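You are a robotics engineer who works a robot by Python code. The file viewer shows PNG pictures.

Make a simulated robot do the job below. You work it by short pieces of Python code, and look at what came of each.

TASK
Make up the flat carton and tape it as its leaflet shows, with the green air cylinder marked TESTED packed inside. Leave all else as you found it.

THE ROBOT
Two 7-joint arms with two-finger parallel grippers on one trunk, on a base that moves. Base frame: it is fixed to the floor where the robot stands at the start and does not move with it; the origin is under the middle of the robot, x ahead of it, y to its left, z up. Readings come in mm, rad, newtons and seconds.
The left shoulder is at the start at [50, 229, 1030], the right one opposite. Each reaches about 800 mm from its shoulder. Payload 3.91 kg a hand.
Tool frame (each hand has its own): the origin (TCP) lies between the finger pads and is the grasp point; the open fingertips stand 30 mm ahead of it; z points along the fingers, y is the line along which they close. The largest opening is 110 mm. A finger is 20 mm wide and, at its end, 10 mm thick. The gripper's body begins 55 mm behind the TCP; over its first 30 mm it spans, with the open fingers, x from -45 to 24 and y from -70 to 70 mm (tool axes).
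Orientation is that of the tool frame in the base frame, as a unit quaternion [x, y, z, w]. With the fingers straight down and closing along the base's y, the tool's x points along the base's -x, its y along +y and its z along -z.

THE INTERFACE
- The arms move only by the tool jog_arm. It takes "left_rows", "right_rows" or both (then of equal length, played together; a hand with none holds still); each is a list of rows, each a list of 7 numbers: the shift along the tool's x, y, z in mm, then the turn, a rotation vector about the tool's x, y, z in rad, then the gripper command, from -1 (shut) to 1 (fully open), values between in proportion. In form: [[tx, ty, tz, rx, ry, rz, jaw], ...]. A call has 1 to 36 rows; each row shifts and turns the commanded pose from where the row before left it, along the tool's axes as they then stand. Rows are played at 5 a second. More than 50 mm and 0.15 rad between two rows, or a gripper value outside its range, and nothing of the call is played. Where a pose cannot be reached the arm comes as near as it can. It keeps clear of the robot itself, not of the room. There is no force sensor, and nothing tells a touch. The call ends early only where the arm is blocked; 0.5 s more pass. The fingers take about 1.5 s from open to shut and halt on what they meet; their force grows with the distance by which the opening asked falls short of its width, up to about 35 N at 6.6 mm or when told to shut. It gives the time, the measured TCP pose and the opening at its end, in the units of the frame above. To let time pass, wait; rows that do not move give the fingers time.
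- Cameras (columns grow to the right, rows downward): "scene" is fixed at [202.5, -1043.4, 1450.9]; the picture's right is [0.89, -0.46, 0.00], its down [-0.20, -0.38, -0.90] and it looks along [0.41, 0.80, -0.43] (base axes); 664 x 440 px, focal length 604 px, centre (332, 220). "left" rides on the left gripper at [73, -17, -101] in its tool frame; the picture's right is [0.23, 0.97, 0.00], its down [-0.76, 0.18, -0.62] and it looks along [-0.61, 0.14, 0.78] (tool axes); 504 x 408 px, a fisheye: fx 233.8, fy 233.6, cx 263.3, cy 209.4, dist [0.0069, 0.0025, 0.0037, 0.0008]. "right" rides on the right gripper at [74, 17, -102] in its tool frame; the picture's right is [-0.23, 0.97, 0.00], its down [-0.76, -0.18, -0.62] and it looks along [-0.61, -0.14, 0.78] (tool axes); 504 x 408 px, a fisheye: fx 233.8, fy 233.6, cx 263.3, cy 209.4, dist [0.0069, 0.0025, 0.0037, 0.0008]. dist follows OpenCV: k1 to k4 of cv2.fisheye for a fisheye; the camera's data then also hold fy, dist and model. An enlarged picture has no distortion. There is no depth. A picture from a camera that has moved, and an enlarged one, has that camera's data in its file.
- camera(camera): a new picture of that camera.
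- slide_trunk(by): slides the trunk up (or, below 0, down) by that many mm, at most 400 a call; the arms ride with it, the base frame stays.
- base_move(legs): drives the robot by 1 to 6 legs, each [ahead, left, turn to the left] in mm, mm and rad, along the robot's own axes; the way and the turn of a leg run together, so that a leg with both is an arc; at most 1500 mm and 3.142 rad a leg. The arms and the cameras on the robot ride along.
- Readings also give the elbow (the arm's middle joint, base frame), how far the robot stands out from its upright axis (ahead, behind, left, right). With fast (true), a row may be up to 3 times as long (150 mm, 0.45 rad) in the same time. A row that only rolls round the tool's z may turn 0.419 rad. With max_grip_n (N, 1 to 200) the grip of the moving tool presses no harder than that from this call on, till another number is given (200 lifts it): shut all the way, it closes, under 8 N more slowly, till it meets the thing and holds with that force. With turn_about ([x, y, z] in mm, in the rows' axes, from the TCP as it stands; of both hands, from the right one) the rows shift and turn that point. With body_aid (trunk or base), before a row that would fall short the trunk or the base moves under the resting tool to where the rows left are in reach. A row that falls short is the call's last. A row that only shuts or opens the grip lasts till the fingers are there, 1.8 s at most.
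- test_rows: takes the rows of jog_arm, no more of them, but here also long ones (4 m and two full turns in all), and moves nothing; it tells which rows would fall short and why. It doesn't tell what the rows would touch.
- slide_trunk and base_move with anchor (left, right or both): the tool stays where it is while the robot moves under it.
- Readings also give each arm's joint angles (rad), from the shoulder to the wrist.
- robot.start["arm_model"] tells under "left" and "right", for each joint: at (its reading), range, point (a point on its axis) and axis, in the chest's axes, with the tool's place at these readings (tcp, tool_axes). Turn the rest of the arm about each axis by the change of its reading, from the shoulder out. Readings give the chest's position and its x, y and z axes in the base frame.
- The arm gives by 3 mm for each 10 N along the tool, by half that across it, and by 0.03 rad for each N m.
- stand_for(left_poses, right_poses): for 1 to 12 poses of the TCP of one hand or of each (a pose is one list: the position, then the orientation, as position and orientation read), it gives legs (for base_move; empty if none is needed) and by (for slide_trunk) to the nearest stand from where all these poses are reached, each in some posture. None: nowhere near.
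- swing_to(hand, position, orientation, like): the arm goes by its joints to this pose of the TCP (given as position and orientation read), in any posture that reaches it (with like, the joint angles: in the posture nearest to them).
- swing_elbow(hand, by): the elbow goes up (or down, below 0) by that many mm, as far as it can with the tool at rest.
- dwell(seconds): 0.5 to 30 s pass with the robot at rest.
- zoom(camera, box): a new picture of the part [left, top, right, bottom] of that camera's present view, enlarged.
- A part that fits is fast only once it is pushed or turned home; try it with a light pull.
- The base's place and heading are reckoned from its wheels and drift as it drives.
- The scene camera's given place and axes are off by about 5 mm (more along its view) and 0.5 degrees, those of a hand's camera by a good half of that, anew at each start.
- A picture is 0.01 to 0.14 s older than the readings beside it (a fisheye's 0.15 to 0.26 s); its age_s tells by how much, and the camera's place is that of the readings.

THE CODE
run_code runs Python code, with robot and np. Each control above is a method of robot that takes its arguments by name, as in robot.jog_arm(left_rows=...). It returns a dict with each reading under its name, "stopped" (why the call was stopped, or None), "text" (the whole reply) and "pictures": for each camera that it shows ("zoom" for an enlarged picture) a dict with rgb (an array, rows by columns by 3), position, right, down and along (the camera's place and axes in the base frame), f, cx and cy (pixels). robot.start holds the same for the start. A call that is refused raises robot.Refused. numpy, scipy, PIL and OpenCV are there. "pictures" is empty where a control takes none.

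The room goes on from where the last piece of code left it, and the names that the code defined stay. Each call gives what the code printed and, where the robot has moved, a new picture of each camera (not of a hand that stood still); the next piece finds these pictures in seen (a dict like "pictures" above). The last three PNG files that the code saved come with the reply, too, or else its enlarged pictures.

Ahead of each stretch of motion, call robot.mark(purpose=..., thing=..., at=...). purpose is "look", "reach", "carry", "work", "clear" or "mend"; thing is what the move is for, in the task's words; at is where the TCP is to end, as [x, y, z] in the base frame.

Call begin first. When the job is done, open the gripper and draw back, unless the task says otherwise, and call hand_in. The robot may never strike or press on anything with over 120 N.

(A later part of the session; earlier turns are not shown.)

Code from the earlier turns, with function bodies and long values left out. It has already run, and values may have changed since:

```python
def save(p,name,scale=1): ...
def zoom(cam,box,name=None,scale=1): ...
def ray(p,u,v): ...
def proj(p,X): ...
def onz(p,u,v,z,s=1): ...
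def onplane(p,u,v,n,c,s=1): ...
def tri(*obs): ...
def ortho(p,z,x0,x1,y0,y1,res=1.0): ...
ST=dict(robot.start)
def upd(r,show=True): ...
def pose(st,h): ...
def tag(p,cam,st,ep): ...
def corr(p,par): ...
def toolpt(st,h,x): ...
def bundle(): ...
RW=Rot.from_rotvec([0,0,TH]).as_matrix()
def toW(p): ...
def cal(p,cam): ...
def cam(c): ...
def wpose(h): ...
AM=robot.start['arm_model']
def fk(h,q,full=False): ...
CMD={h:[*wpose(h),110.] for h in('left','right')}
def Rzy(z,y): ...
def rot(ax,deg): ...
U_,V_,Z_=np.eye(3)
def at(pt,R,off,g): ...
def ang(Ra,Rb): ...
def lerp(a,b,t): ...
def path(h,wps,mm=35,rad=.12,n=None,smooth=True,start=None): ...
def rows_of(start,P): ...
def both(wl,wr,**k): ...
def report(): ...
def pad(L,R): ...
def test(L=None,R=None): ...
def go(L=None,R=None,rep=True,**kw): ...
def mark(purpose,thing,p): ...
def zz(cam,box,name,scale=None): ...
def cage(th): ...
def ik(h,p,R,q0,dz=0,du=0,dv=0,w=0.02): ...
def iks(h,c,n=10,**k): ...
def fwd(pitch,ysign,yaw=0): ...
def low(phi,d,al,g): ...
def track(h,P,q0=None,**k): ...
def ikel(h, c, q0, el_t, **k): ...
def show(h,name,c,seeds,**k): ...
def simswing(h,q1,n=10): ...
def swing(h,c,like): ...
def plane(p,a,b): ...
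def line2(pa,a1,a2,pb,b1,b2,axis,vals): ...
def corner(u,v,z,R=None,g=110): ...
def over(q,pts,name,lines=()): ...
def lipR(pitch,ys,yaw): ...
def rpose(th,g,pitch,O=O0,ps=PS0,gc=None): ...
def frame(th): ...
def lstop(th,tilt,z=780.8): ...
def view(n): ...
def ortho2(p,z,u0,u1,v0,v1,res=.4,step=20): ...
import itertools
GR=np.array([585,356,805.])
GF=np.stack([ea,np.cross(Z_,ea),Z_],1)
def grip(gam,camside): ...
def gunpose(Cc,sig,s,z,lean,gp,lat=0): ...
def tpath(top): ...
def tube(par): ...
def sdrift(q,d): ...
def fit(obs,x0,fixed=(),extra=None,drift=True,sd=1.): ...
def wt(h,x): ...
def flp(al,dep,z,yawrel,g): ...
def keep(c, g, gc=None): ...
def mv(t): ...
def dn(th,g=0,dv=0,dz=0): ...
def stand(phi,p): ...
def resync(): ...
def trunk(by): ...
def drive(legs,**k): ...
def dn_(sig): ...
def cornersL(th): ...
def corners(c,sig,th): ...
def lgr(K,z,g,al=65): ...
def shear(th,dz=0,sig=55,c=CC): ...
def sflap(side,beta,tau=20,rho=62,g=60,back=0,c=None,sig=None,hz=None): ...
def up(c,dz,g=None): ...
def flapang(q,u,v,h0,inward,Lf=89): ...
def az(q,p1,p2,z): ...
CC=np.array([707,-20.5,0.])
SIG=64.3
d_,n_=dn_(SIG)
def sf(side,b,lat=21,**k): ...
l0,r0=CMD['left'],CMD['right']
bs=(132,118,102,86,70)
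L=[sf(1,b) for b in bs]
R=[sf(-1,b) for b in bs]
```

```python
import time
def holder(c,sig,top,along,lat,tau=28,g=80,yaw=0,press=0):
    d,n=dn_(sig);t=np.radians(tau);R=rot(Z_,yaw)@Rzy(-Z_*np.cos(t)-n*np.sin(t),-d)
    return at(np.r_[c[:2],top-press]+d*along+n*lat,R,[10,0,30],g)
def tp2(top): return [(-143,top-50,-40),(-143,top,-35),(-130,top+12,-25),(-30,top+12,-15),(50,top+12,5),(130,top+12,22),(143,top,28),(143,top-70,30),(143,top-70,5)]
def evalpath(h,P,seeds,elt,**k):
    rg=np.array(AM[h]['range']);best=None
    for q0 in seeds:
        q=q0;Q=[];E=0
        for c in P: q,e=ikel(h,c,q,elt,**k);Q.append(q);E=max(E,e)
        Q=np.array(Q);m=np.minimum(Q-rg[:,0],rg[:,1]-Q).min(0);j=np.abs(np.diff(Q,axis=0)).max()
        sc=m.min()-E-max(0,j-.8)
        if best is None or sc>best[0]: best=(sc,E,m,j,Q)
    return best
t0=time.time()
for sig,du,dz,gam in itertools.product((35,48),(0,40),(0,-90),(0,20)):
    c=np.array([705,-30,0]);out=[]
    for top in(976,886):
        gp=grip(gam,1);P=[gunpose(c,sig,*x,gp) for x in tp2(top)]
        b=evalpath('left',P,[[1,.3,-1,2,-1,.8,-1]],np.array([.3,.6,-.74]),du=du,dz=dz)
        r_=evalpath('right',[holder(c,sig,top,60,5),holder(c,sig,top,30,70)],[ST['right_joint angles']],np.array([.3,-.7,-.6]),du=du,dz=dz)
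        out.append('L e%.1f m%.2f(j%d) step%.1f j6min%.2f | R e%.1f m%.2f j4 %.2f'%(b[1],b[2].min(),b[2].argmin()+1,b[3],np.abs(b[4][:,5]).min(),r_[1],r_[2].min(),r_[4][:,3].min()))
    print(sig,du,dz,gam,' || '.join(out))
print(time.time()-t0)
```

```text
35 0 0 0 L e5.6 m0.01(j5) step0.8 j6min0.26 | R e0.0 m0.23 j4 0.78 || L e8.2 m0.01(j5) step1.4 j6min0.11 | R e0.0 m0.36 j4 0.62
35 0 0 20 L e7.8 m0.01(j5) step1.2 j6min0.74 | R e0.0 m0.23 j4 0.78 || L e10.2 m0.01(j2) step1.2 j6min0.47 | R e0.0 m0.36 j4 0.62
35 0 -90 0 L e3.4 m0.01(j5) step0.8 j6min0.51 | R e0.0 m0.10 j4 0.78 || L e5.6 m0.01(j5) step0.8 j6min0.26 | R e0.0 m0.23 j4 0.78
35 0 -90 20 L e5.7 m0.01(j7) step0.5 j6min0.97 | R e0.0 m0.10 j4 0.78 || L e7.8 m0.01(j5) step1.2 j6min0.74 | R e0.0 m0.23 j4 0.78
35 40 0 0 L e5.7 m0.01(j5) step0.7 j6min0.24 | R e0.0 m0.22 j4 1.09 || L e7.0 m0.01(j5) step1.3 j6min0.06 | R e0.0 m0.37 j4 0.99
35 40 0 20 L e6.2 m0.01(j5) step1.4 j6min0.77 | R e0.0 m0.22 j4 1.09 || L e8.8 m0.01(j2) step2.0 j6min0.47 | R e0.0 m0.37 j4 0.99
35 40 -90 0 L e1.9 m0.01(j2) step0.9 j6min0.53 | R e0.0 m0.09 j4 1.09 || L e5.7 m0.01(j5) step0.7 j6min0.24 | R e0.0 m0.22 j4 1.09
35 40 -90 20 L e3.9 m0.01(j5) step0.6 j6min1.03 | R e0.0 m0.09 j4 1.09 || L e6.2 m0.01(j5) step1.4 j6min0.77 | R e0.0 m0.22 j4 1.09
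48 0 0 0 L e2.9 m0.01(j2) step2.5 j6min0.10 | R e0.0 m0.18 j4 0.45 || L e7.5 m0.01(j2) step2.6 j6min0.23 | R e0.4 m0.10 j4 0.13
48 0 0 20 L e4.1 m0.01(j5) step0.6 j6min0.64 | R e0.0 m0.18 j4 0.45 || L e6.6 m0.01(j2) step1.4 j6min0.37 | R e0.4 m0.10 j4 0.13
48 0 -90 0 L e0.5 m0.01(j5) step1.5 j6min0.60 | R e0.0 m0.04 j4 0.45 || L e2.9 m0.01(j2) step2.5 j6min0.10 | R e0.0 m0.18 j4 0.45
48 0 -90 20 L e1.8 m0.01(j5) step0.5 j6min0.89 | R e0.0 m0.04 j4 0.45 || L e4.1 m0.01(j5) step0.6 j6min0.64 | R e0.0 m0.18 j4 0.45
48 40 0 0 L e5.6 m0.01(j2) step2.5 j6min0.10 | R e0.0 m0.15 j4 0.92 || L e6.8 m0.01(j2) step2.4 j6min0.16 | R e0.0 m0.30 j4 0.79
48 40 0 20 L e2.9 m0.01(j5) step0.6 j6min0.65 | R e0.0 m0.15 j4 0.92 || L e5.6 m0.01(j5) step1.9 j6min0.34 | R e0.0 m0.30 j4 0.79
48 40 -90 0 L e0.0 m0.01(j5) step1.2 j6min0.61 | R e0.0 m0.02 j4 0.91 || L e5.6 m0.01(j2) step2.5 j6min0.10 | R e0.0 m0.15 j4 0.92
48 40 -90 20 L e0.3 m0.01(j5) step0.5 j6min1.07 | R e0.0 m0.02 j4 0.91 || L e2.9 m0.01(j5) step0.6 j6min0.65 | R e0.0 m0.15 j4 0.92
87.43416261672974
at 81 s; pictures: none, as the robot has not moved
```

```python
MD={}
for h in('left','right'):
    m=AM[h];A_=np.array(m['axis']);A_/=np.linalg.norm(A_,axis=1)[:,None]
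    Ks=np.array([[[0,-a[2],a[1]],[a[2],0,-a[0]],[-a[1],a[0],0]] for a in A_])
    Rt=np.array(m['tool_axes']).T;U1,_,V1=np.linalg.svd(Rt)
    MD[h]=(A_,np.array(m['point']),Ks,Ks@Ks,np.array(m['at']),np.array(m['tcp']),U1@V1,np.array(m['range']))
def fkf(h,q):
    A_,Pp,Ks,K2,q0,tcp,Rt,_=MD[h];dq=q-q0;Ri=np.eye(3)+np.sin(dq)[:,None,None]*Ks+(1-np.cos(dq))[:,None,None]*K2
    R=np.eye(3);t=np.zeros(3);pts=np.empty((7,3));axs=np.empty((7,3))
    for i in range(7):
        pts[i]=R@Pp[i]+t;axs[i]=R@A_[i];R=R@Ri[i];t=pts[i]-R@Pp[i]
    return R@tcp+t,R@Rt,pts,axs
def chest(du=0,dv=0,dz=0): return RW.T@np.array(ST['chest position'])+[du,dv,dz],RW.T@np.array(ST['chest axes']).T
def ikf(h,c,q,elt,ch,it=40):
    p=ch[1].T@(c[0]-ch[0]);R=ch[1].T@c[1];rg=MD[h][7];q=np.array(q,float)
    for _ in range(it):
        P,Rt,pts,axs=fkf(h,q);M=R@Rt.T;w=.5*np.array([M[2,1]-M[1,2],M[0,2]-M[2,0],M[1,0]-M[0,1]]);an=np.arctan2(np.linalg.norm(w),(np.trace(M)-1)/2);w=w/max(np.linalg.norm(w),1e-9)*an
        e=np.r_[(p-P)/200,w];J=np.r_[np.cross(axs,P-pts).T/200,axs.T]
        sw=pts[5]-pts[1];sw/=np.linalg.norm(sw);el=pts[3]-pts[1];ep=el-sw*(el@sw);tp=elt-sw*(elt@sw)
        es=np.arctan2(np.cross(ep,tp)@sw,ep@tp);tn=np.cross(sw,ep)/max(ep@ep,900);Js=np.r_[np.cross(axs[:3],pts[3]-pts[:3])@tn,0,0,0,0]
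        J=np.r_[J,[.03*Js]];e2=np.r_[e,.03*es]
        free=np.ones(7);dq=np.linalg.solve(J.T@J+2e-4*np.eye(7),J.T@e2)
        bl=((q<=rg[:,0]+.011)&(dq<0))|((q>=rg[:,1]-.011)&(dq>0))
        if bl.any(): J=J*(~bl);dq=np.linalg.solve(J.T@J+2e-4*np.eye(7),J.T@e2)
        dq*=min(1,.5/max(np.abs(dq).max(),1e-9));q=np.clip(q+dq,rg[:,0]+.01,rg[:,1]-.01)
        if np.abs(dq).max()<2e-3: break
    return q,np.linalg.norm(e)*200,ch[0]+ch[1]@pts[3]
WS=[[1,.4,-1,1.8,a,b,c_] for a,b in((-1.3,1),(1.3,1),(-1.3,-1),(1.3,-1)) for c_ in(-1.5,1.5)]
def evalp(h,P,elt,ch,seeds=WS):
    rg=MD[h][7];out=[];seen_=[]
    for q0 in seeds:
        q,e,_=ikf(h,P[0],q0,elt,ch,80)
        if e>3 or any(np.abs(q-s_).max()<.1 for s_ in seen_): continue
        seen_.append(q);Q=[];E=0;EL=[]
        for c in P: q,e,el=ikf(h,c,q,elt,ch);Q.append(q);E=max(E,e);EL.append(el)
        Q=np.array(Q);m=np.minimum(Q-rg[:,0],rg[:,1]-Q).min(0);j=np.abs(np.diff(Q,axis=0)).max() if len(Q)>1 else 0
        out.append((min(m.min(),.4)-E/10-max(0,j-.9),E,m,j,Q,np.array(EL)))
    return max(out,key=lambda o:o[0]) if out else None
def fmt(b): return 'none' if b is None else 'e%.0f m%.2f(j%d) st%.1f j6 %.2f'%(b[1],b[2].min(),b[2].argmin()+1,b[3],np.abs(b[4][:,5]).min())
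t0=time.time()
ELL=np.array([.1,.6,-.8]);ELR=np.array([.1,-.75,-.6])
for sig,du,dz,gam in itertools.product((35,48),(0,40),(0,-90,-170),(0,20)):
    c=np.array([705,-30,0]);out=[];ch=chest(du,0,dz)
    for top in(976,886):
        gp=grip(gam,1);P=[gunpose(c,sig,*x,gp) for x in tp2(top)]
        out.append('L '+fmt(evalp('left',P,ELL,ch))+' | R '+fmt(evalp('right',[holder(c,sig,top,60,5),holder(c,sig,top,30,70)],ELR,ch,[ST['right_joint angles']])))
    print(sig,du,dz,gam,' || '.join(out))
print(time.time()-t0)
```

```text
35 0 0 0 L e0 m0.14(j4) st0.7 j6 0.65 | R e0 m0.23(j6) st0.1 j6 1.72 || L e44 m0.01(j5) st0.9 j6 0.48 | R e0 m0.35(j2) st0.1 j6 1.58
35 0 0 20 L e38 m0.15(j4) st0.9 j6 1.07 | R e0 m0.23(j6) st0.1 j6 1.72 || L e141 m0.20(j4) st1.0 j6 0.97 | R e0 m0.35(j2) st0.1 j6 1.58
35 0 -90 0 L e0 m0.11(j4) st0.6 j6 0.74 | R e0 m0.11(j6) st0.1 j6 1.84 || L e0 m0.14(j4) st0.7 j6 0.65 | R e0 m0.23(j6) st0.1 j6 1.72
35 0 -90 20 L e82 m0.01(j4) st0.9 j6 1.16 | R e0 m0.11(j6) st0.1 j6 1.84 || L e38 m0.15(j4) st0.9 j6 1.07 | R e0 m0.23(j6) st0.1 j6 1.72
35 0 -170 0 L e0 m0.13(j4) st0.6 j6 0.81 | R e0 m0.01(j6) st0.1 j6 1.93 || L e0 m0.11(j4) st0.6 j6 0.73 | R e0 m0.12(j6) st0.1 j6 1.83
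35 0 -170 20 L e93 m0.01(j5) st1.0 j6 1.22 | R e0 m0.01(j6) st0.1 j6 1.93 || L e117 m0.16(j4) st0.9 j6 1.15 | R e0 m0.12(j6) st0.1 j6 1.83
35 40 0 0 L e0 m0.05(j4) st0.7 j6 0.65 | R e0 m0.22(j6) st0.1 j6 1.74 || L e0 m0.15(j4) st0.9 j6 0.51 | R e0 m0.35(j6) st0.1 j6 1.60
35 40 0 20 L e0 m0.07(j4) st0.8 j6 1.07 | R e0 m0.22(j6) st0.1 j6 1.74 || L e76 m0.11(j4) st1.1 j6 0.96 | R e0 m0.35(j6) st0.1 j6 1.60
35 40 -90 0 L e0 m0.03(j4) st0.5 j6 0.73 | R e0 m0.10(j6) st0.1 j6 1.84 || L e0 m0.05(j4) st0.7 j6 0.65 | R e0 m0.22(j6) st0.1 j6 1.74
35 40 -90 20 L e0 m0.09(j4) st0.7 j6 1.15 | R e0 m0.10(j6) st0.1 j6 1.84 || L e0 m0.07(j4) st0.8 j6 1.07 | R e0 m0.22(j6) st0.1 j6 1.74
35 40 -170 0 L e0 m0.05(j4) st0.5 j6 0.81 | R e0 m0.01(j6) st0.1 j6 1.93 || L e0 m0.03(j4) st0.5 j6 0.72 | R e0 m0.11(j6) st0.1 j6 1.83
35 40 -170 20 L e0 m0.01(j2) st0.7 j6 1.22 | R e0 m0.01(j6) st0.1 j6 1.93 || L e0 m0.08(j4) st0.7 j6 1.14 | R e0 m0.11(j6) st0.1 j6 1.83
48 0 0 0 L e0 m0.28(j4) st0.7 j6 0.48 | R e0 m0.17(j6) st0.2 j6 1.80 || L e0 m0.37(j4) st0.9 j6 0.40 | R e138 m0.01(j3) st1.6 j6 1.64
48 0 0 20 L e0 m0.17(j2) st0.6 j6 0.93 | R e0 m0.17(j6) st0.2 j6 1.80 || L e0 m0.33(j2) st0.8 j6 0.81 | R e138 m0.01(j3) st1.6 j6 1.64
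48 0 -90 0 L e0 m0.15(j2) st0.5 j6 0.62 | R e0 m0.05(j6) st0.2 j6 1.92 || L e0 m0.28(j4) st0.7 j6 0.48 | R e0 m0.17(j6) st0.2 j6 1.80
48 0 -90 20 L e0 m0.03(j2) st0.5 j6 1.04 | R e0 m0.05(j6) st0.2 j6 1.92 || L e0 m0.17(j2) st0.6 j6 0.93 | R e0 m0.17(j6) st0.2 j6 1.80
48 0 -170 0 L e0 m0.03(j2) st0.4 j6 0.71 | R e35 m0.01(j4) st1.0 j6 2.00 || L e0 m0.16(j2) st0.5 j6 0.60 | R e0 m0.06(j6) st0.2 j6 1.91
48 0 -170 20 L e0 m0.01(j2) st0.5 j6 1.13 | R e35 m0.01(j4) st1.0 j6 2.00 || L e0 m0.04(j2) st0.5 j6 1.03 | R e0 m0.06(j6) st0.2 j6 1.91
48 40 0 0 L e0 m0.18(j4) st0.7 j6 0.48 | R e0 m0.14(j6) st0.1 j6 1.82 || L e0 m0.28(j4) st0.9 j6 0.35 | R e0 m0.28(j6) st0.1 j6 1.68
48 40 0 20 L e0 m0.11(j2) st0.6 j6 0.94 | R e0 m0.14(j6) st0.1 j6 1.82 || L e0 m0.24(j4) st0.7 j6 0.80 | R e0 m0.28(j6) st0.1 j6 1.68
48 40 -90 0 L e0 m0.07(j2) st0.5 j6 0.63 | R e0 m0.02(j6) st0.1 j6 1.93 || L e0 m0.18(j4) st0.7 j6 0.48 | R e0 m0.14(j6) st0.1 j6 1.82
48 40 -90 20 L e0 m0.01(j2) st0.5 j6 1.06 | R e0 m0.02(j6) st0.1 j6 1.93 || L e0 m0.11(j2) st0.6 j6 0.94 | R e0 m0.14(j6) st0.1 j6 1.82
48 40 -170 0 L e0 m0.01(j2) st0.5 j6 0.73 | R e0 m0.01(j6) st0.2 j6 2.00 || L e0 m0.10(j2) st0.5 j6 0.61 | R e0 m0.04(j6) st0.1 j6 1.92
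48 40 -170 20 L e0 m0.01(j2) st0.5 j6 1.12 | R e0 m0.01(j6) st0.2 j6 2.00 || L e0 m0.01(j2) st0.5 j6 1.06 | R e0 m0.04(j6) st0.1 j6 1.92
18.635297536849976
at 81 s; pictures: none, as the robot has not moved
```

```python
ch=chest(0,0,-45);c=np.array([700,-30,0])
for cs in(1,-1):
    gp=grip(0,cs);pick=[GR+GF@gp[0],GF@gp[1],0];print('camside',cs,'x',pick[1][:,0].round(2))
    P=[gunpose(c,42,*x,gp) for x in tp2(976)]
    for q0 in([1.3,.5,-1.3,1,-1.3,1.3,-2],[1.3,.5,-1.3,1,-1.3,1.3,1],[1.3,.5,-1.3,1,1.6,-1.3,0]):
        q,e,el=ikf('left',pick,q0,np.array([.1,.9,-.4]),ch,80)
        if e>3: continue
        print(' pick',q.round(2),el.round(0))
        Pp=path('left',[up(pick,120),[np.array([640,200,1150.]),lerp(pick,P[0],.6)[1],0],up(P[0],0)],start=pick)
        b=evalp('left',Pp+P,ELL,ch,[q]);print('  ',fmt(b));print(b[4][[len(Pp)//2,len(Pp),len(Pp)+3,-2,-1]].round(2),b[5][[len(Pp),len(Pp)+3,-2]].round(0))
```

```text
camside 1 x [-0.95 -0.33  0.  ]
 pick [ 1.03  0.67 -1.06  0.86 -1.98  1.41 -2.69] [ 483.  384. 1051.]
   e431 m0.01(j4) st1.0 j6 0.31
[[ 0.67  0.72  0.    2.34 -2.03  1.73 -2.67]
 [-1.14 -0.39 -0.69  2.5  -2.85  1.24 -2.99]
 [ 0.76  0.31 -0.66  2.21 -2.66  0.92 -2.49]
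 [ 0.63  0.67 -0.55  1.22 -1.25  0.51 -2.99]
 [ 0.7   0.82 -0.71  1.57 -1.52  0.31 -2.99]] [[  19.   75. 1028.]
 [ 477.  287.  966.]
 [ 430.  318.  938.]]
 pick [ 1.03  0.67 -1.06  0.86  1.16 -1.41  0.45] [ 483.  384. 1051.]
   e40 m0.01(j4) st0.6 j6 0.61
[[ 0.67  0.72  0.    2.34  1.11 -1.74  0.47]
 [ 0.44 -0.02 -1.18  2.27 -0.33 -1.04  0.41]
 [ 0.76  0.31 -0.66  2.21  0.48 -0.92  0.65]
 [ 0.85  0.46 -0.47  1.09  1.99 -0.7  -0.21]
 [ 0.74  0.49 -0.45  1.49  1.6  -0.61 -0.17]] [[ 400.  180.  896.]
 [ 477.  288.  966.]
 [ 485.  333. 1000.]]
camside -1 x [0.95 0.33 0.  ]
 pick [ 1.03  0.67 -1.06  0.86 -1.98  1.41  0.45] [ 483.  384. 1050.]
   e228 m0.01(j4) st2.1 j6 0.61
[[ 0.67  0.72  0.    2.34 -2.03  1.73  0.47]
 [-0.98 -0.39 -0.89  2.32 -2.85  1.01 -1.61]
 [ 0.76  0.31 -0.66  2.21 -2.66  0.92  0.65]
 [ 0.85  0.46 -0.47  1.09 -1.15  0.7  -0.21]
 [ 0.74  0.49 -0.45  1.49 -1.54  0.61 -0.17]] [[  78.   72.  960.]
 [ 477.  287.  966.]
 [ 485.  333. 1000.]]
 pick [ 1.03  0.67 -1.06  0.86 -1.98  1.41  0.45] [ 483.  384. 1051.]
   e228 m0.01(j4) st2.1 j6 0.61
[[ 0.67  0.72  0.    2.34 -2.03  1.73  0.47]
 [-0.98 -0.39 -0.89  2.32 -2.85  1.01 -1.61]
 [ 0.76  0.31 -0.66  2.21 -2.66  0.92  0.65]
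 [ 0.85  0.46 -0.47  1.09 -1.15  0.7  -0.21]
 [ 0.74  0.49 -0.45  1.49 -1.54  0.61 -0.17]] [[  78.   72.  960.]
 [ 477.  287.  966.]
 [ 485.  333. 1000.]]
 pick [ 1.03  0.67 -1.06  0.86  1.16 -1.41 -2.69] [ 483.  384. 1051.]
   e148 m0.01(j4) st0.6 j6 0.32
[[ 0.67  0.72  0.    2.34  1.11 -1.74 -2.67]
 [ 0.44 -0.02 -1.18  2.27 -0.33 -1.04 -2.73]
 [ 0.76  0.31 -0.66  2.21  0.48 -0.92 -2.49]
 [ 0.63  0.66 -0.54  1.22  1.89 -0.51 -2.99]
 [ 0.7   0.81 -0.7   1.56  1.61 -0.32 -2.99]] [[400. 180. 896.]
 [477. 288. 966.]
 [430. 315. 937.]]
at 81 s; pictures: none, as the robot has not moved
```

```python
C1=np.array([700,-30,0.])
def sfy(side,t,g): 
    sg=64.3+(39.5-64.3)*t;c=CC+(C1-CC)*t;x=sflap(side,68,g=g,c=c,sig=sg);x[0]=x[0]+dn_(sg)[1]*21*side;return x
ts=[(0,80),(0,96),(.15,96),(.38,96),(.62,96),(.85,96),(1,96)]
L=[sfy(1,*t) for t in ts];R=[sfy(-1,*t) for t in ts]
L+=[up(L[-1],8,80),up(L[-1],45,80),up(L[-1],85,80)];R+=[up(R[-1],8,80),up(R[-1],45,80),up(R[-1],85,80)]
test(L,R)
mark('carry','carton',R[6])
go(L,R)
l=zz('left',[110,0,420,290],'l');a=zz('right',[70,0,430,290],'a')
```

```text
every row is in reach
left [ 779.3    6.5 1109.9] err [ 0.7 -1.   0.4] rot [-0.001 -0.003 -0.002] gap 80.1 q [ 1.64  0.04 -1.42  0.62 -1.31  1.81 -1.8 ] elb [ 567.  199. 1244.]
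right [ 619.8  -67.9 1109.7] err [-1.6 -0.3  0.2] rot [-0.004 -0.002 -0.001] gap 79.6 q [ 1.32  0.48 -1.07  2.06  1.29 -1.76  0.75] elb [ 538. -381. 1161.]
at 84 s; pictures: scene, right, left, l.png, a.png
```

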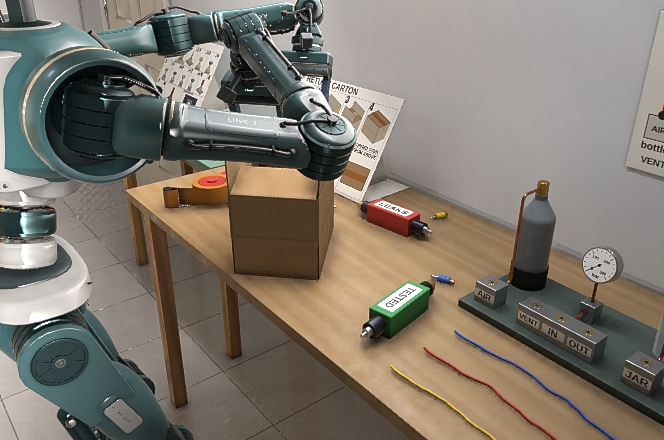

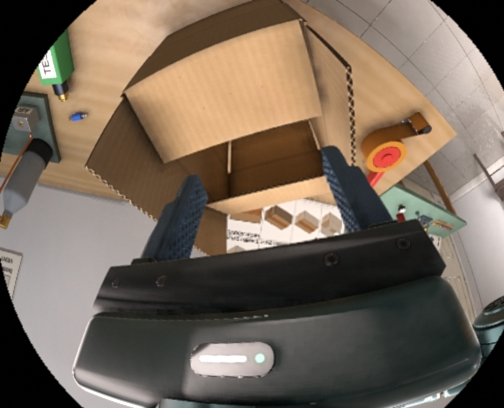

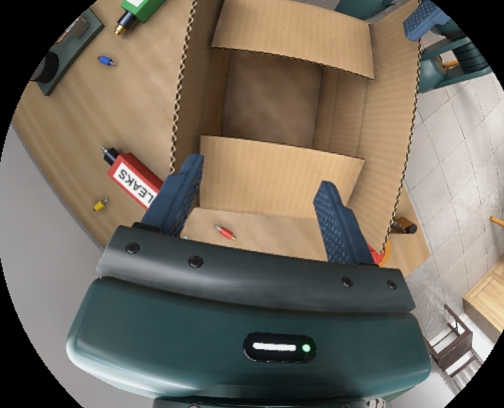

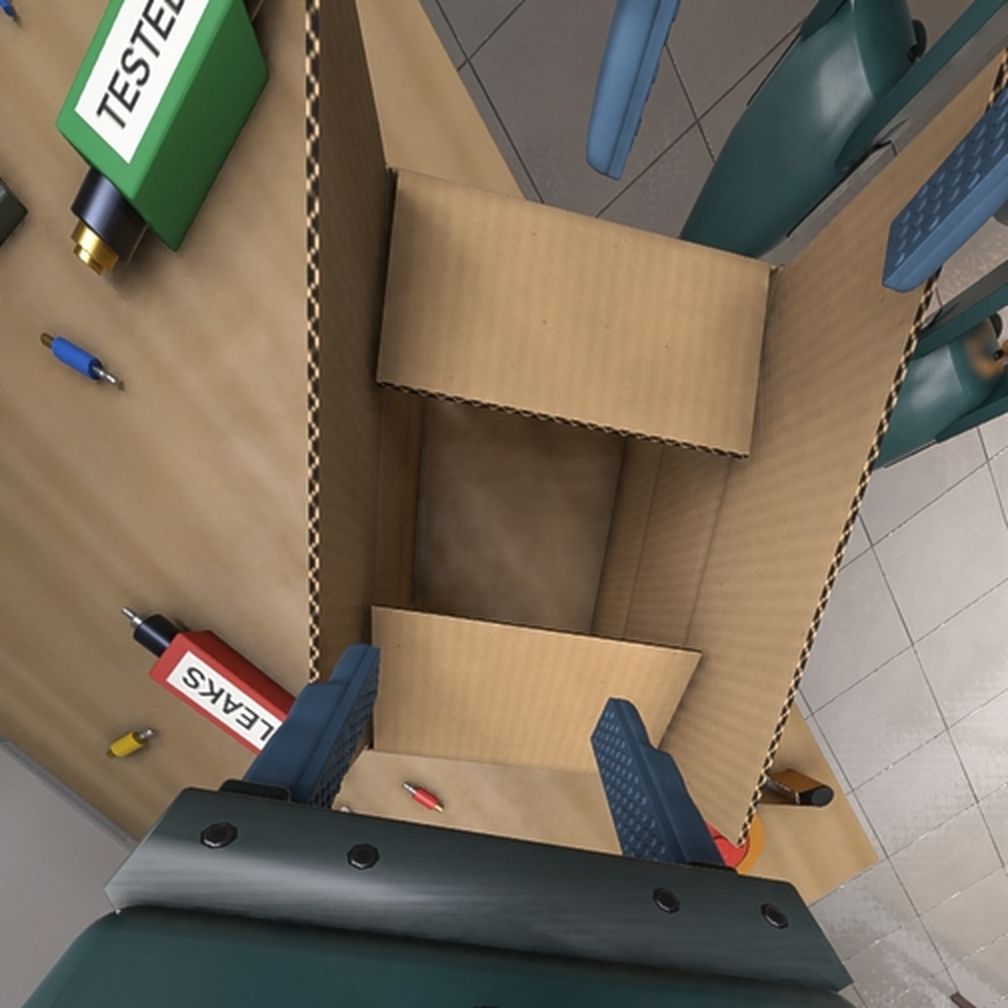

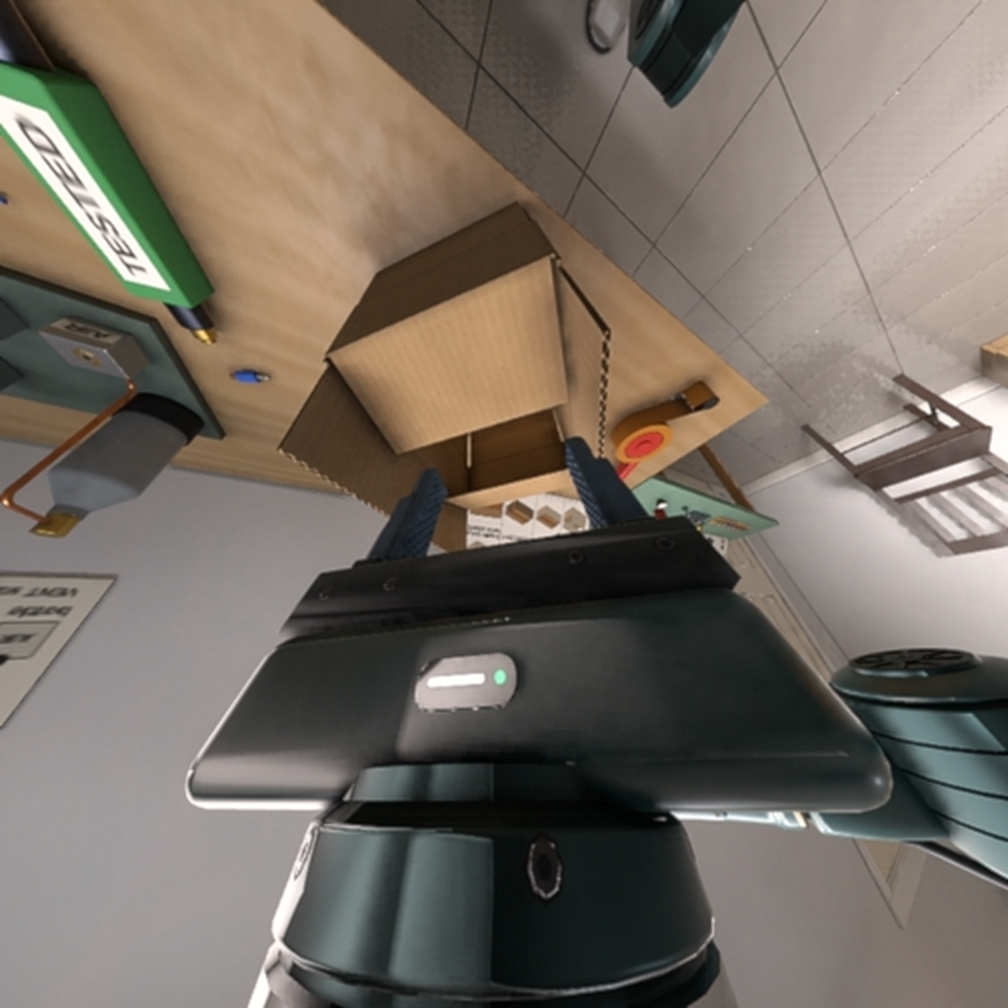

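```python
s=zz('scene',[205,150,365,295],'s')
print('CD top',az(l,(313,0),(315,670),1062));print('AB top',az(l,(1008,45),(738,845),1062))
print('BC hinge',az(l,(768,266),(398,171),972),az(a,(553,256),(330,357),972))
print('BC tip',az(l,(749,457),(377,383),990),'DA tip',az(l,(700,653),(372,607),990))
print('flap corners',onz(a,280,450,1062),onz(a,609,332,1062))
```

```text
CD top (np.float64(44.9), array([ 694., -172., 1062.]), array([ 819.,  -48., 1062.]), np.float64(176.5))
AB top (np.float64(44.7), array([ 535.,  -53., 1062.]), array([ 725.,  135., 1062.]), np.float64(267.2))
BC hinge (np.float64(-46.0), array([543., -60., 972.]), array([ 666., -188.,  972.]), np.float64(177.3)) (np.float64(-45.3), array([547., -58., 972.]), array([ 672., -185.,  972.]), np.float64(178.4))
BC tip (np.float64(-45.9), array([599.,   3., 990.]), array([ 728., -130.,  990.]), np.float64(185.3)) DA tip (np.float64(-45.9), array([668.,  74., 990.]), array([797., -59., 990.]), np.float64(185.3))
flap corners [ 687.364 -188.997 1062.   ] [ 547.806  -46.866 1062.   ]
at 84 s; pictures: s.png
```

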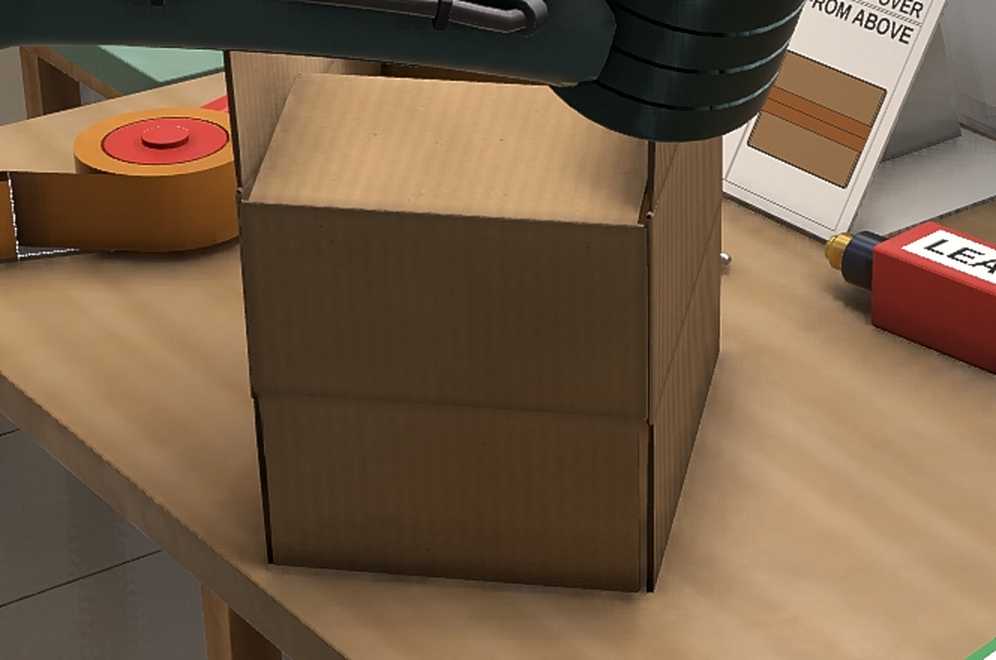

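```python
CC=np.array([701,-31,0.]);SIG=44.5;d_,n_=dn_(SIG);HL=973.
def lflap(side,beta,tau,along,rho=62,g=76,back=0,c=None,sig=None,hz=None):
    # side +1: far-right flap (right hand), -1: near-left flap (left hand)
    c=CC if c is None else c;d,n=dn_(SIG if sig is None else sig);hz=hz or HL
    o=n*side;b=np.radians(beta);t=np.radians(tau)
    R=Rzy(-Z_*np.cos(t)-o*np.sin(t),-d)
    f=-o*np.sin(b)+Z_*np.cos(b);nn=o*np.cos(b)+Z_*np.sin(b)
    return at(c+90.25*o+along*d+Z_*hz+rho*f+nn*(3+back+10*abs(np.cos(b+t))),R,[0,0,30],g)
Wl=[up(lflap(-1,0,25,35,back=20),58),lflap(-1,0,25,35,back=16)]
Wr=[up(lflap(1,0,7,45,back=20),58),lflap(1,0,7,45,back=16)]
# keep the hands apart on the way
ml=lerp(CMD['left'],Wl[0],.5);ml[0]=ml[0]+[0,25,8];mr=lerp(CMD['right'],Wr[0],.5);mr[0]=mr[0]+[15,-45,8]
L,R=both([ml]+Wl,[mr]+Wr,rad=.13)
print(len(L),[round(np.linalg.norm(x[0]-y[0])) for x,y in zip(L,R)])
print([(c[0]+30*c[1][:,2]).round(0)[2] for c in L])
bs=[0,10,22,34,46,58,70,80,87,90]
L2=[lflap(-1,b,np.interp(b,[0,70],[25,40]),35,rho=58) for b in bs];R2=[lflap(1,b-3*(b>0),np.interp(b,[10,80],[7,26]),45,rho=66) for b in bs]
track('left',L+L2);track('right',R+R2);test(L+L2,R+R2)
```

```text
15 [163, 161, 165, 174, 184, 194, 203, 212, 223, 235, 248, 258, 262, 260, 254]
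[np.float64(1085.0), np.float64(1087.0), np.float64(1090.0), np.float64(1092.0), np.float64(1094.0), np.float64(1095.0), np.float64(1095.0), np.float64(1095.0), np.float64(1095.0), np.float64(1095.0), np.float64(1095.0), np.float64(1094.0), np.float64(1093.0), np.float64(1078.0), np.float64(1035.0)]
track err 0.0 min margin 0.25 [ 1.34  0.74 -1.54  2.01 -2.16  0.93  0.61] elbow [ 498.  398. 1166.]
track err 0.0 min margin 0.18 [ 1.34  0.04 -1.13  0.74  1.55 -1.73 -1.66] elbow [ 565. -247. 1158.]
every row is in reach
at 84 s; pictures: scene
```

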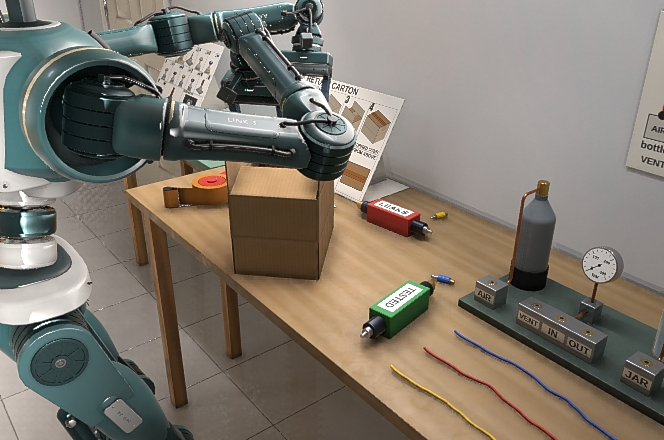

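```python
mark('reach','long flaps',Wr[-1])
if go(L,R):
    mark('work','fold long flaps',R2[7])
    go(L2[:8],R2[:8])
s=zz('scene',[205,130,375,295],'s')
```

```text
left [ 632.5   85.5 1061.4] err [-1.6 -1.4 -0.8] rot [ 0.001  0.    -0.   ] gap 76.8 q [ 1.57  0.86 -1.52  2.16 -1.76  1.23  0.54] elb [ 476.  425. 1221.]
right [ 817.8  -86.3 1062.6] err [-1.4  0.7 -2.2] rot [ 0.001 -0.005  0.   ] gap 76.7 q [ 1.52  0.02 -1.21  0.61  1.36 -1.76 -1.78] elb [ 571. -239. 1211.]
STOPPED: stopped in row 5 (left hand): the arm was blocked; the commanded pose is now the measured one
clock: 89.3
left_position: [630.8, 182.0, 1049.9]
left_orientation: [0.926, -0.295, 0.224, 0.074]
left_finger_gap: 76.8
left_joint angles: [1.524, 0.794, -1.531, 2.089, -1.833, 1.175, 0.543]
left_elbow: [409.9, 493.9, 1214.4]
right_position: [804.8, 66.4, 1069.2]
right_orientation: [0.95, -0.304, -0.063, -0.02]
right_finger_gap: 76.7
right_joint angles: [1.503, 0.07, -1.21, 0.74, 1.391, -1.777, -1.688]
right_elbow: [607.6, -149.7, 1207.9]
left joints allow a turn about the tool's z of: [3.491, -2.443]
right joints allow a turn about the tool's z of: [4.712, -1.222]
trunk travel left (down, up): [-443.0, 60.0]
robot x, y, heading: [212.4, 13.9, 0.175]
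stands out: [663.0, 295.0, 496.0, 305.0]
chest position: [211.0, 14.2, 1222.3]
chest axes: [[0.9837, 0.18, -0.0003], [-0.18, 0.9837, 0.0002], [0.0003, -0.0001, 1.0]]
stopped in row 5 (left hand): the arm was blocked; the commanded pose is now the measured one
left [ 653.3   65.5 1049.9] err [-35.   33.6  36. ] rot [ 0.155  0.159 -0.005] gap 76.8 q [ 1.52  0.79 -1.53  2.09 -1.83  1.18  0.54] elb [ 492.  412. 1214.]
right [ 803.6  -79.6 1069.2] err [ 42.3 -51.4  49.3] rot [-0.23  -0.224 -0.006] gap 76.7 q [ 1.5   0.07 -1.21  0.74  1.39 -1.78 -1.69] elb [ 571. -257. 1208.]
at 89 s; pictures: scene, right, left, s.png
```

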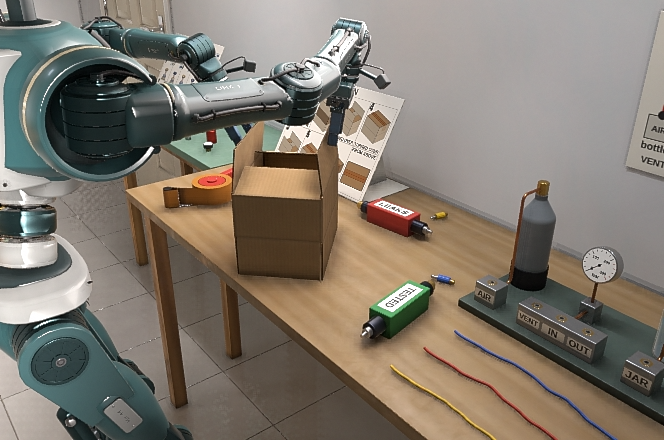

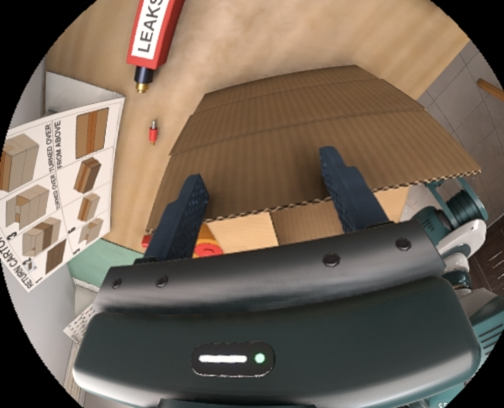

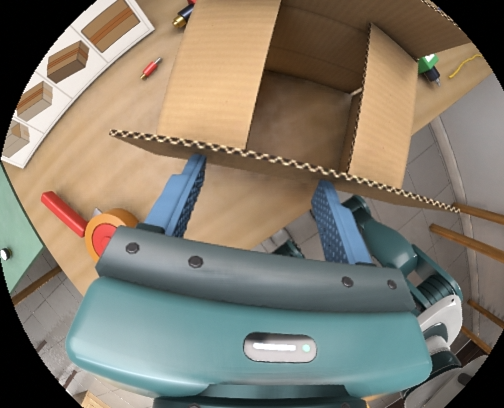

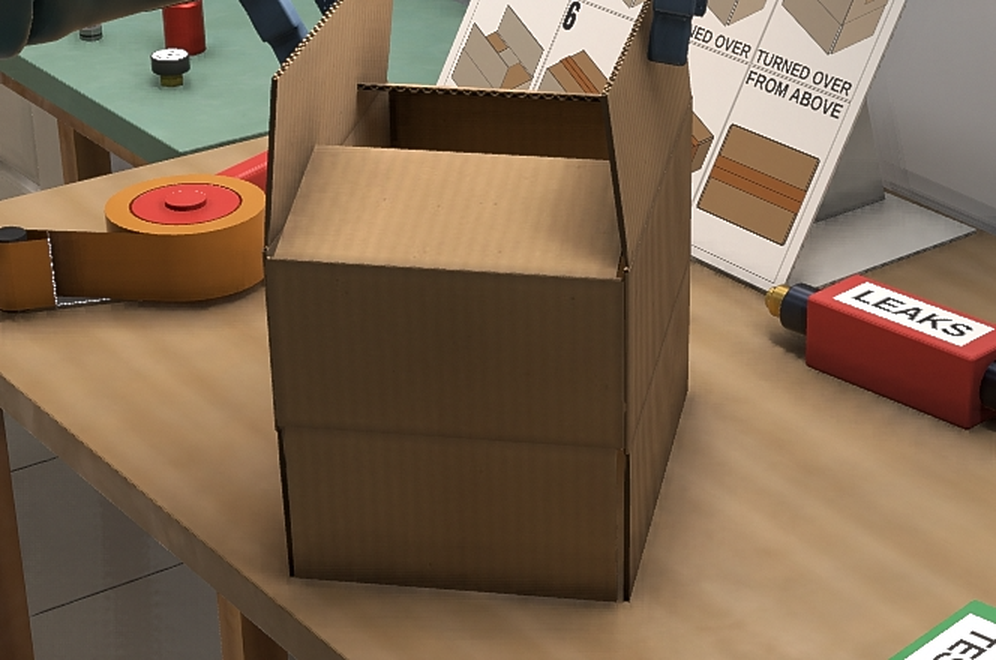

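```python
l=zz('left',[90,0,480,240],'l');a=zz('right',[130,40,490,280],'a')
```

```text
at 89 s; pictures: l.png, a.png
```

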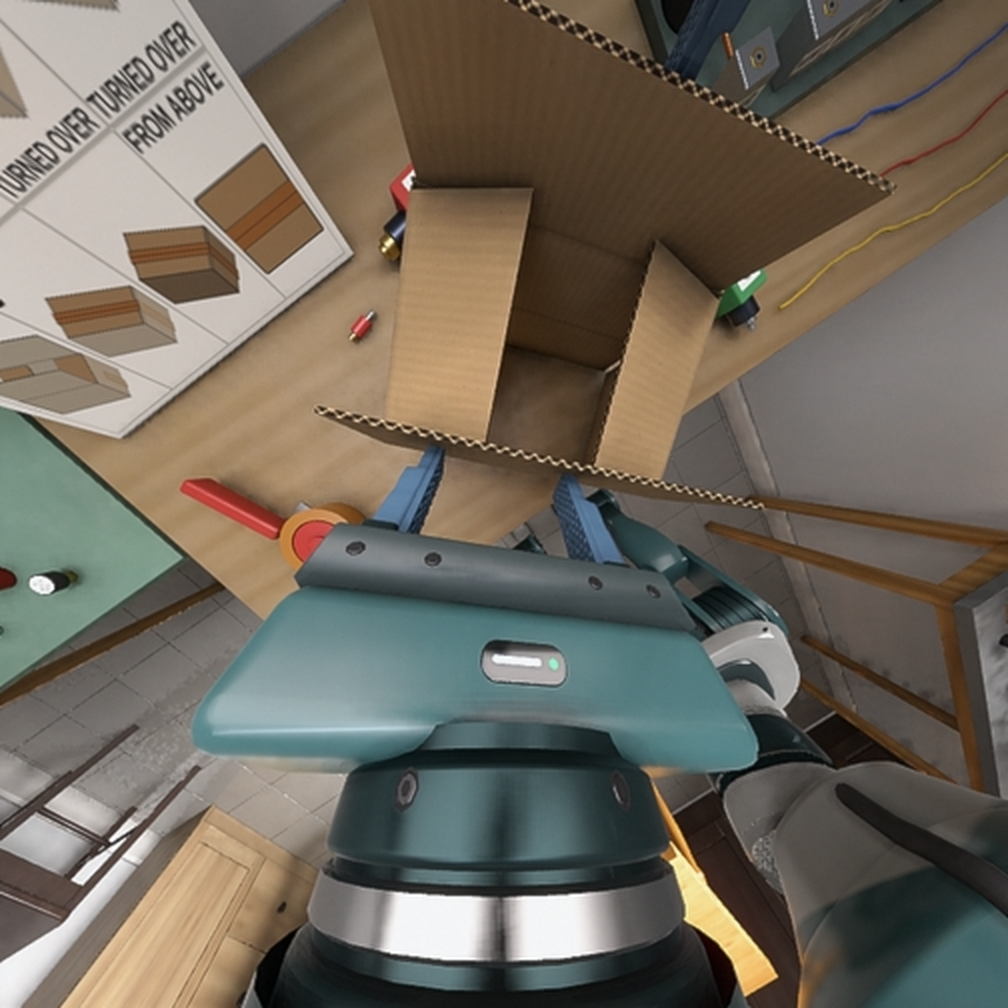

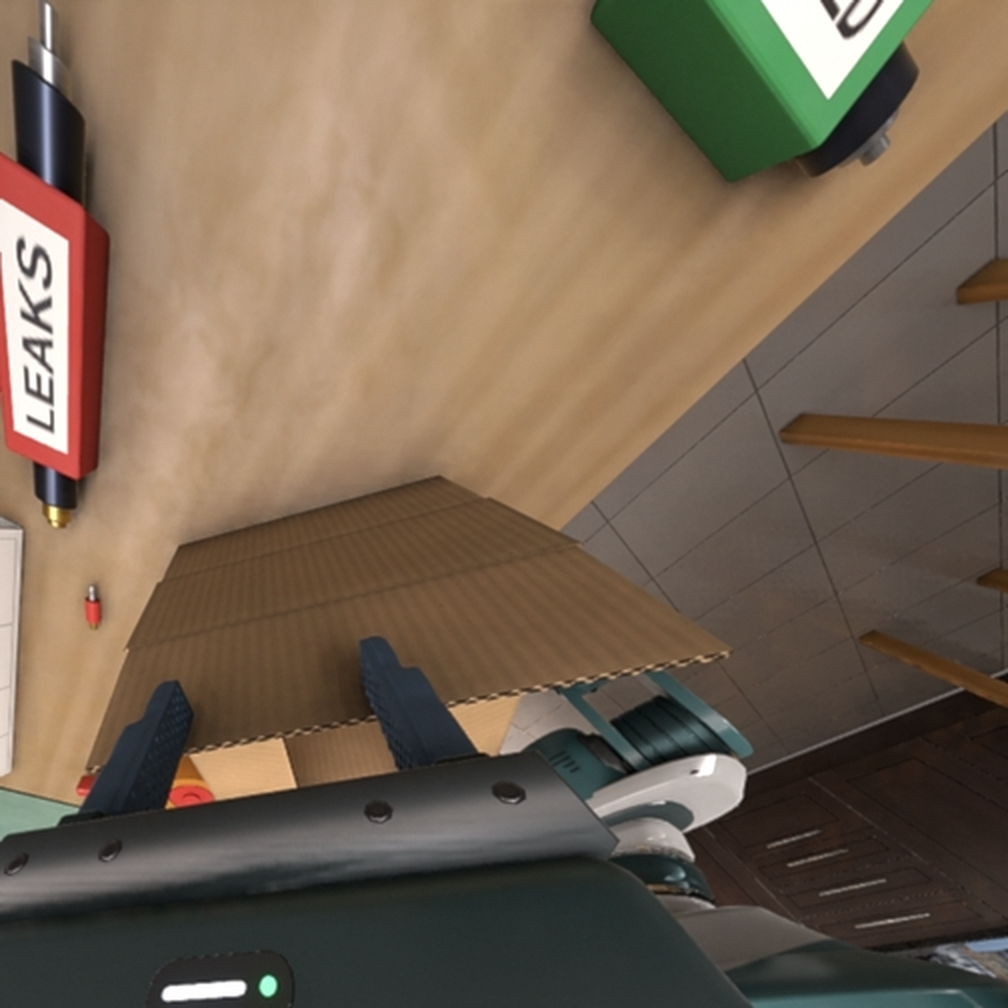

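```python
import inspect
s=zz('scene',[330,130,560,330],'s')
l=zz('left',[0,0,504,408],'l')
r=zz('right',[0,0,504,408],'r')
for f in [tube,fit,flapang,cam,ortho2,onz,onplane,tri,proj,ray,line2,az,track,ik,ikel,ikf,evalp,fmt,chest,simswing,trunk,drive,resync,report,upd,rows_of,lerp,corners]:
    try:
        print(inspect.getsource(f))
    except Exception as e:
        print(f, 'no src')
```

```text
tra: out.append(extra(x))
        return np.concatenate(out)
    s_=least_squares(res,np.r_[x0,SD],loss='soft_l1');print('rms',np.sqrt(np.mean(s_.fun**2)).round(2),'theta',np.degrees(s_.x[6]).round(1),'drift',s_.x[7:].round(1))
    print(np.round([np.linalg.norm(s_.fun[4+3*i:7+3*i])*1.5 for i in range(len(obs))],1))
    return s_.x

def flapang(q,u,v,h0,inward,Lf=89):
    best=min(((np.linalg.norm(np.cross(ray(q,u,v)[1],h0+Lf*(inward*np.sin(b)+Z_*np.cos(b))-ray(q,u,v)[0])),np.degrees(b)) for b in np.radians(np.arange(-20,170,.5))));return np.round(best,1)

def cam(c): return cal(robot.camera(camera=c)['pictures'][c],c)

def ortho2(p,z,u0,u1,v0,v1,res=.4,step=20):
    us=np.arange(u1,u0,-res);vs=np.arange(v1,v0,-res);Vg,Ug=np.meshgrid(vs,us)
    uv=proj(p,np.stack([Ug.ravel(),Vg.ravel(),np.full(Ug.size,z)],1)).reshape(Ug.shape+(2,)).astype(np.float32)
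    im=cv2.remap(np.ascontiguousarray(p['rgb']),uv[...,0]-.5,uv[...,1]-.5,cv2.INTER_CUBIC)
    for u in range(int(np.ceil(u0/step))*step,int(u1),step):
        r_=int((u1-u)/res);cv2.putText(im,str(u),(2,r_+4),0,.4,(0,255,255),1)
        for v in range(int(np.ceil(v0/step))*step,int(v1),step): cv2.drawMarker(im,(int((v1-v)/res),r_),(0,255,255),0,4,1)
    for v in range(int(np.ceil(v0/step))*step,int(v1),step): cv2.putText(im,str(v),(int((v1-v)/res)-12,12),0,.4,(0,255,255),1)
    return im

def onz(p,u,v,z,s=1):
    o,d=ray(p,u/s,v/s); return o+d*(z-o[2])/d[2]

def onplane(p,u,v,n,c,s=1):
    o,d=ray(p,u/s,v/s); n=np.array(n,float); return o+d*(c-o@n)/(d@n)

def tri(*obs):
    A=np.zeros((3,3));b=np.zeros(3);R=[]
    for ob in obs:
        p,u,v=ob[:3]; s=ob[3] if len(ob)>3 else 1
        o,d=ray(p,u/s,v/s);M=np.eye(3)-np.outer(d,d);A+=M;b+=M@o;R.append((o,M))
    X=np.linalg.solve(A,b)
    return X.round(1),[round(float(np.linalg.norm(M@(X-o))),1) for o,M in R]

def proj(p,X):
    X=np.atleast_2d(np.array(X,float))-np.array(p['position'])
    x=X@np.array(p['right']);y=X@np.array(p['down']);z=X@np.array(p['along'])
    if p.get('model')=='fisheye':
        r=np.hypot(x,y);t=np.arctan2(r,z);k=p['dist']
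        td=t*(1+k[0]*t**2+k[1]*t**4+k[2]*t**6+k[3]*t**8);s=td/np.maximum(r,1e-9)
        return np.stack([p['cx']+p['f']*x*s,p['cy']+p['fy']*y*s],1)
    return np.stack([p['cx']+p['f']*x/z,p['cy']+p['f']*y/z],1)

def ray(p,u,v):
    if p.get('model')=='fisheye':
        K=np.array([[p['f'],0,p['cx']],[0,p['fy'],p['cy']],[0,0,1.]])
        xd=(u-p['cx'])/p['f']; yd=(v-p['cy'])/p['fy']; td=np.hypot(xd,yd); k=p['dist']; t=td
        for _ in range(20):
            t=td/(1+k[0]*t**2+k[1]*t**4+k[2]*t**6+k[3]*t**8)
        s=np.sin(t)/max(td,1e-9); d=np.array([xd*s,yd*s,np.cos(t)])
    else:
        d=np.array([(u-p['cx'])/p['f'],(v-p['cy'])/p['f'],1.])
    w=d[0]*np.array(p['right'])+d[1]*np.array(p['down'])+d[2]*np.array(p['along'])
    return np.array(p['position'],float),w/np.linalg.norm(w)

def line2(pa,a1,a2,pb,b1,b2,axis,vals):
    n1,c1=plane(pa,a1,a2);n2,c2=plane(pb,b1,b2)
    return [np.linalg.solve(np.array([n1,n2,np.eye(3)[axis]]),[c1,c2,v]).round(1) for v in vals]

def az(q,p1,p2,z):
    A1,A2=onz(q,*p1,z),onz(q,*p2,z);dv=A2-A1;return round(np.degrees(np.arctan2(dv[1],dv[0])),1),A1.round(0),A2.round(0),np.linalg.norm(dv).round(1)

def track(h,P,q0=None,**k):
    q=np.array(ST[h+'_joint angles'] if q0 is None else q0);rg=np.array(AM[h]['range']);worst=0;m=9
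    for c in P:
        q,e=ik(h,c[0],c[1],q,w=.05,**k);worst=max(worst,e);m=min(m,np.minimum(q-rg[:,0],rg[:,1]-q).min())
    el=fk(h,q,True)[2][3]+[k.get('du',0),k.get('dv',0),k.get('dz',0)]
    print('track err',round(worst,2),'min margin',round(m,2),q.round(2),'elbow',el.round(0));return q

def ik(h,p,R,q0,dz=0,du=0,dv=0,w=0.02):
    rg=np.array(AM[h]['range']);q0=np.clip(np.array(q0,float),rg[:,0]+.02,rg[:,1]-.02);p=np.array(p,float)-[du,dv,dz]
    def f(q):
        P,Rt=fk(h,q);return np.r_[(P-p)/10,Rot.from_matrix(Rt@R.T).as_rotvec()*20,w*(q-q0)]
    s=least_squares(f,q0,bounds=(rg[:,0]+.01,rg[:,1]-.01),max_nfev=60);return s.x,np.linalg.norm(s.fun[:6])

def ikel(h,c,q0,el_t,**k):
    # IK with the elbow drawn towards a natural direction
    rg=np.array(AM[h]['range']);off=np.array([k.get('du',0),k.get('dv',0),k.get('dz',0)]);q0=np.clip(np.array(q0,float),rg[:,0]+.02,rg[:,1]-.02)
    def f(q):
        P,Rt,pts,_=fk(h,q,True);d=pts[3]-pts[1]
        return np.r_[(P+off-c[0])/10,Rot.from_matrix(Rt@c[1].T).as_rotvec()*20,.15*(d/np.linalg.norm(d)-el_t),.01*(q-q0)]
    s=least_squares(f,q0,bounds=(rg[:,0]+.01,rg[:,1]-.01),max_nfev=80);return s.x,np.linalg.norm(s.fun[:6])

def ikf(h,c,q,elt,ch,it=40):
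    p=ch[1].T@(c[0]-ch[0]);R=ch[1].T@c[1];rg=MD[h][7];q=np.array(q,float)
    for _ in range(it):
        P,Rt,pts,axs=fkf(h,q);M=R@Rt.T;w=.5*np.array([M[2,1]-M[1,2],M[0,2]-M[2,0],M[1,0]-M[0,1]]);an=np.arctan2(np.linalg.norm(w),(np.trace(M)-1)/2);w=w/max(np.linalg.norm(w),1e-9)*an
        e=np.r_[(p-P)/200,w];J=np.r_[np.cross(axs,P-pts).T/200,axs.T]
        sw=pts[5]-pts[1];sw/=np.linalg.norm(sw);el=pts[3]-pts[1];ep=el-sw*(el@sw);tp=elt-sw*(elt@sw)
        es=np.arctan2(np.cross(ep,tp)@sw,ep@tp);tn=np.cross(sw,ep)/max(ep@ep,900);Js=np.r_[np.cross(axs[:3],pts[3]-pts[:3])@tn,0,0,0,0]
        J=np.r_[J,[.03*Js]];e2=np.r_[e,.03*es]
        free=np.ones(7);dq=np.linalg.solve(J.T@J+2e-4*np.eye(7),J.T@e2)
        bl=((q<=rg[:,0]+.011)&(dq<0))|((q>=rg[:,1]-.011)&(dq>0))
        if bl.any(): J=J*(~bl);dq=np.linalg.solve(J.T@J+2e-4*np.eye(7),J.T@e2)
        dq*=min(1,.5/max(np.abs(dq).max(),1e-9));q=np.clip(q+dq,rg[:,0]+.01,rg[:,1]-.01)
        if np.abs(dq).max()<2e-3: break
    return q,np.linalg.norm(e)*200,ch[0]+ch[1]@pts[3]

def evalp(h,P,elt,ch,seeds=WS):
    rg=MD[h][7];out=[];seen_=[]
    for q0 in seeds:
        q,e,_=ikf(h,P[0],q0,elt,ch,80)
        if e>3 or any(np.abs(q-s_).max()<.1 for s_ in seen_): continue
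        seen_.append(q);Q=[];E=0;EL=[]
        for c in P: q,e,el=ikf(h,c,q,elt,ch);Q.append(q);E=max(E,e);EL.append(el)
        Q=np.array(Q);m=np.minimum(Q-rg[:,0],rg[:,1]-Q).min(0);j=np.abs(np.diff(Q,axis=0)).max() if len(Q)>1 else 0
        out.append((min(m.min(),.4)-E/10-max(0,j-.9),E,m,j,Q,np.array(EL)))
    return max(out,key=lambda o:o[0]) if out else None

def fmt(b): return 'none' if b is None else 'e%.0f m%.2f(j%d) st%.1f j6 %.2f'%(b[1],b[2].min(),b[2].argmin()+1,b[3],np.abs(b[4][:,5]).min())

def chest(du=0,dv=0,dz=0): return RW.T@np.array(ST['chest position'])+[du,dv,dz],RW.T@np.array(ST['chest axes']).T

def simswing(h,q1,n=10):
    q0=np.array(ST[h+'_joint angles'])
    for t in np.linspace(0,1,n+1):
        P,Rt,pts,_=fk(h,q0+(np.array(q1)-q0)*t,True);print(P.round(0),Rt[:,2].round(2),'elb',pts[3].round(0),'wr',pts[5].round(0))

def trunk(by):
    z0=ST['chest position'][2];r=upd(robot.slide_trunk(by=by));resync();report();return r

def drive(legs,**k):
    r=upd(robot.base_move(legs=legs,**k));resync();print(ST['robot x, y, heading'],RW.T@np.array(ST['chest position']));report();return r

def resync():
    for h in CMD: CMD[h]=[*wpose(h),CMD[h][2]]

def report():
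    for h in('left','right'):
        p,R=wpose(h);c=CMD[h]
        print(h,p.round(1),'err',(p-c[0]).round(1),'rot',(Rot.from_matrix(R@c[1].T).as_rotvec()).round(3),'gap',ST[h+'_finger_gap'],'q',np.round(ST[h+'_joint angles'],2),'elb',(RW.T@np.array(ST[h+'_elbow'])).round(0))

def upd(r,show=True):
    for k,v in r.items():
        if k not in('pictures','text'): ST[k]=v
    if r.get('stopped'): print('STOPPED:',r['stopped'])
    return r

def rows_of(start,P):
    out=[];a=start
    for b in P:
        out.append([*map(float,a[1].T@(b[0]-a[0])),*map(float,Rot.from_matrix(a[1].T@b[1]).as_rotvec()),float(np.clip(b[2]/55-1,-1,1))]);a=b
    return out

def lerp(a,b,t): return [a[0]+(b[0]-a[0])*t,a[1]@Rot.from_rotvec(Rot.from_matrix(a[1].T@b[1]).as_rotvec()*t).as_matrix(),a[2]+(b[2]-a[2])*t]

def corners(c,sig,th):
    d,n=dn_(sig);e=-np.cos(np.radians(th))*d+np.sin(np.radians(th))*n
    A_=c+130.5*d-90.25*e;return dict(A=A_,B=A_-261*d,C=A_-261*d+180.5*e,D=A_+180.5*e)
at 89 s; pictures: s.png, l.png, r.png
```

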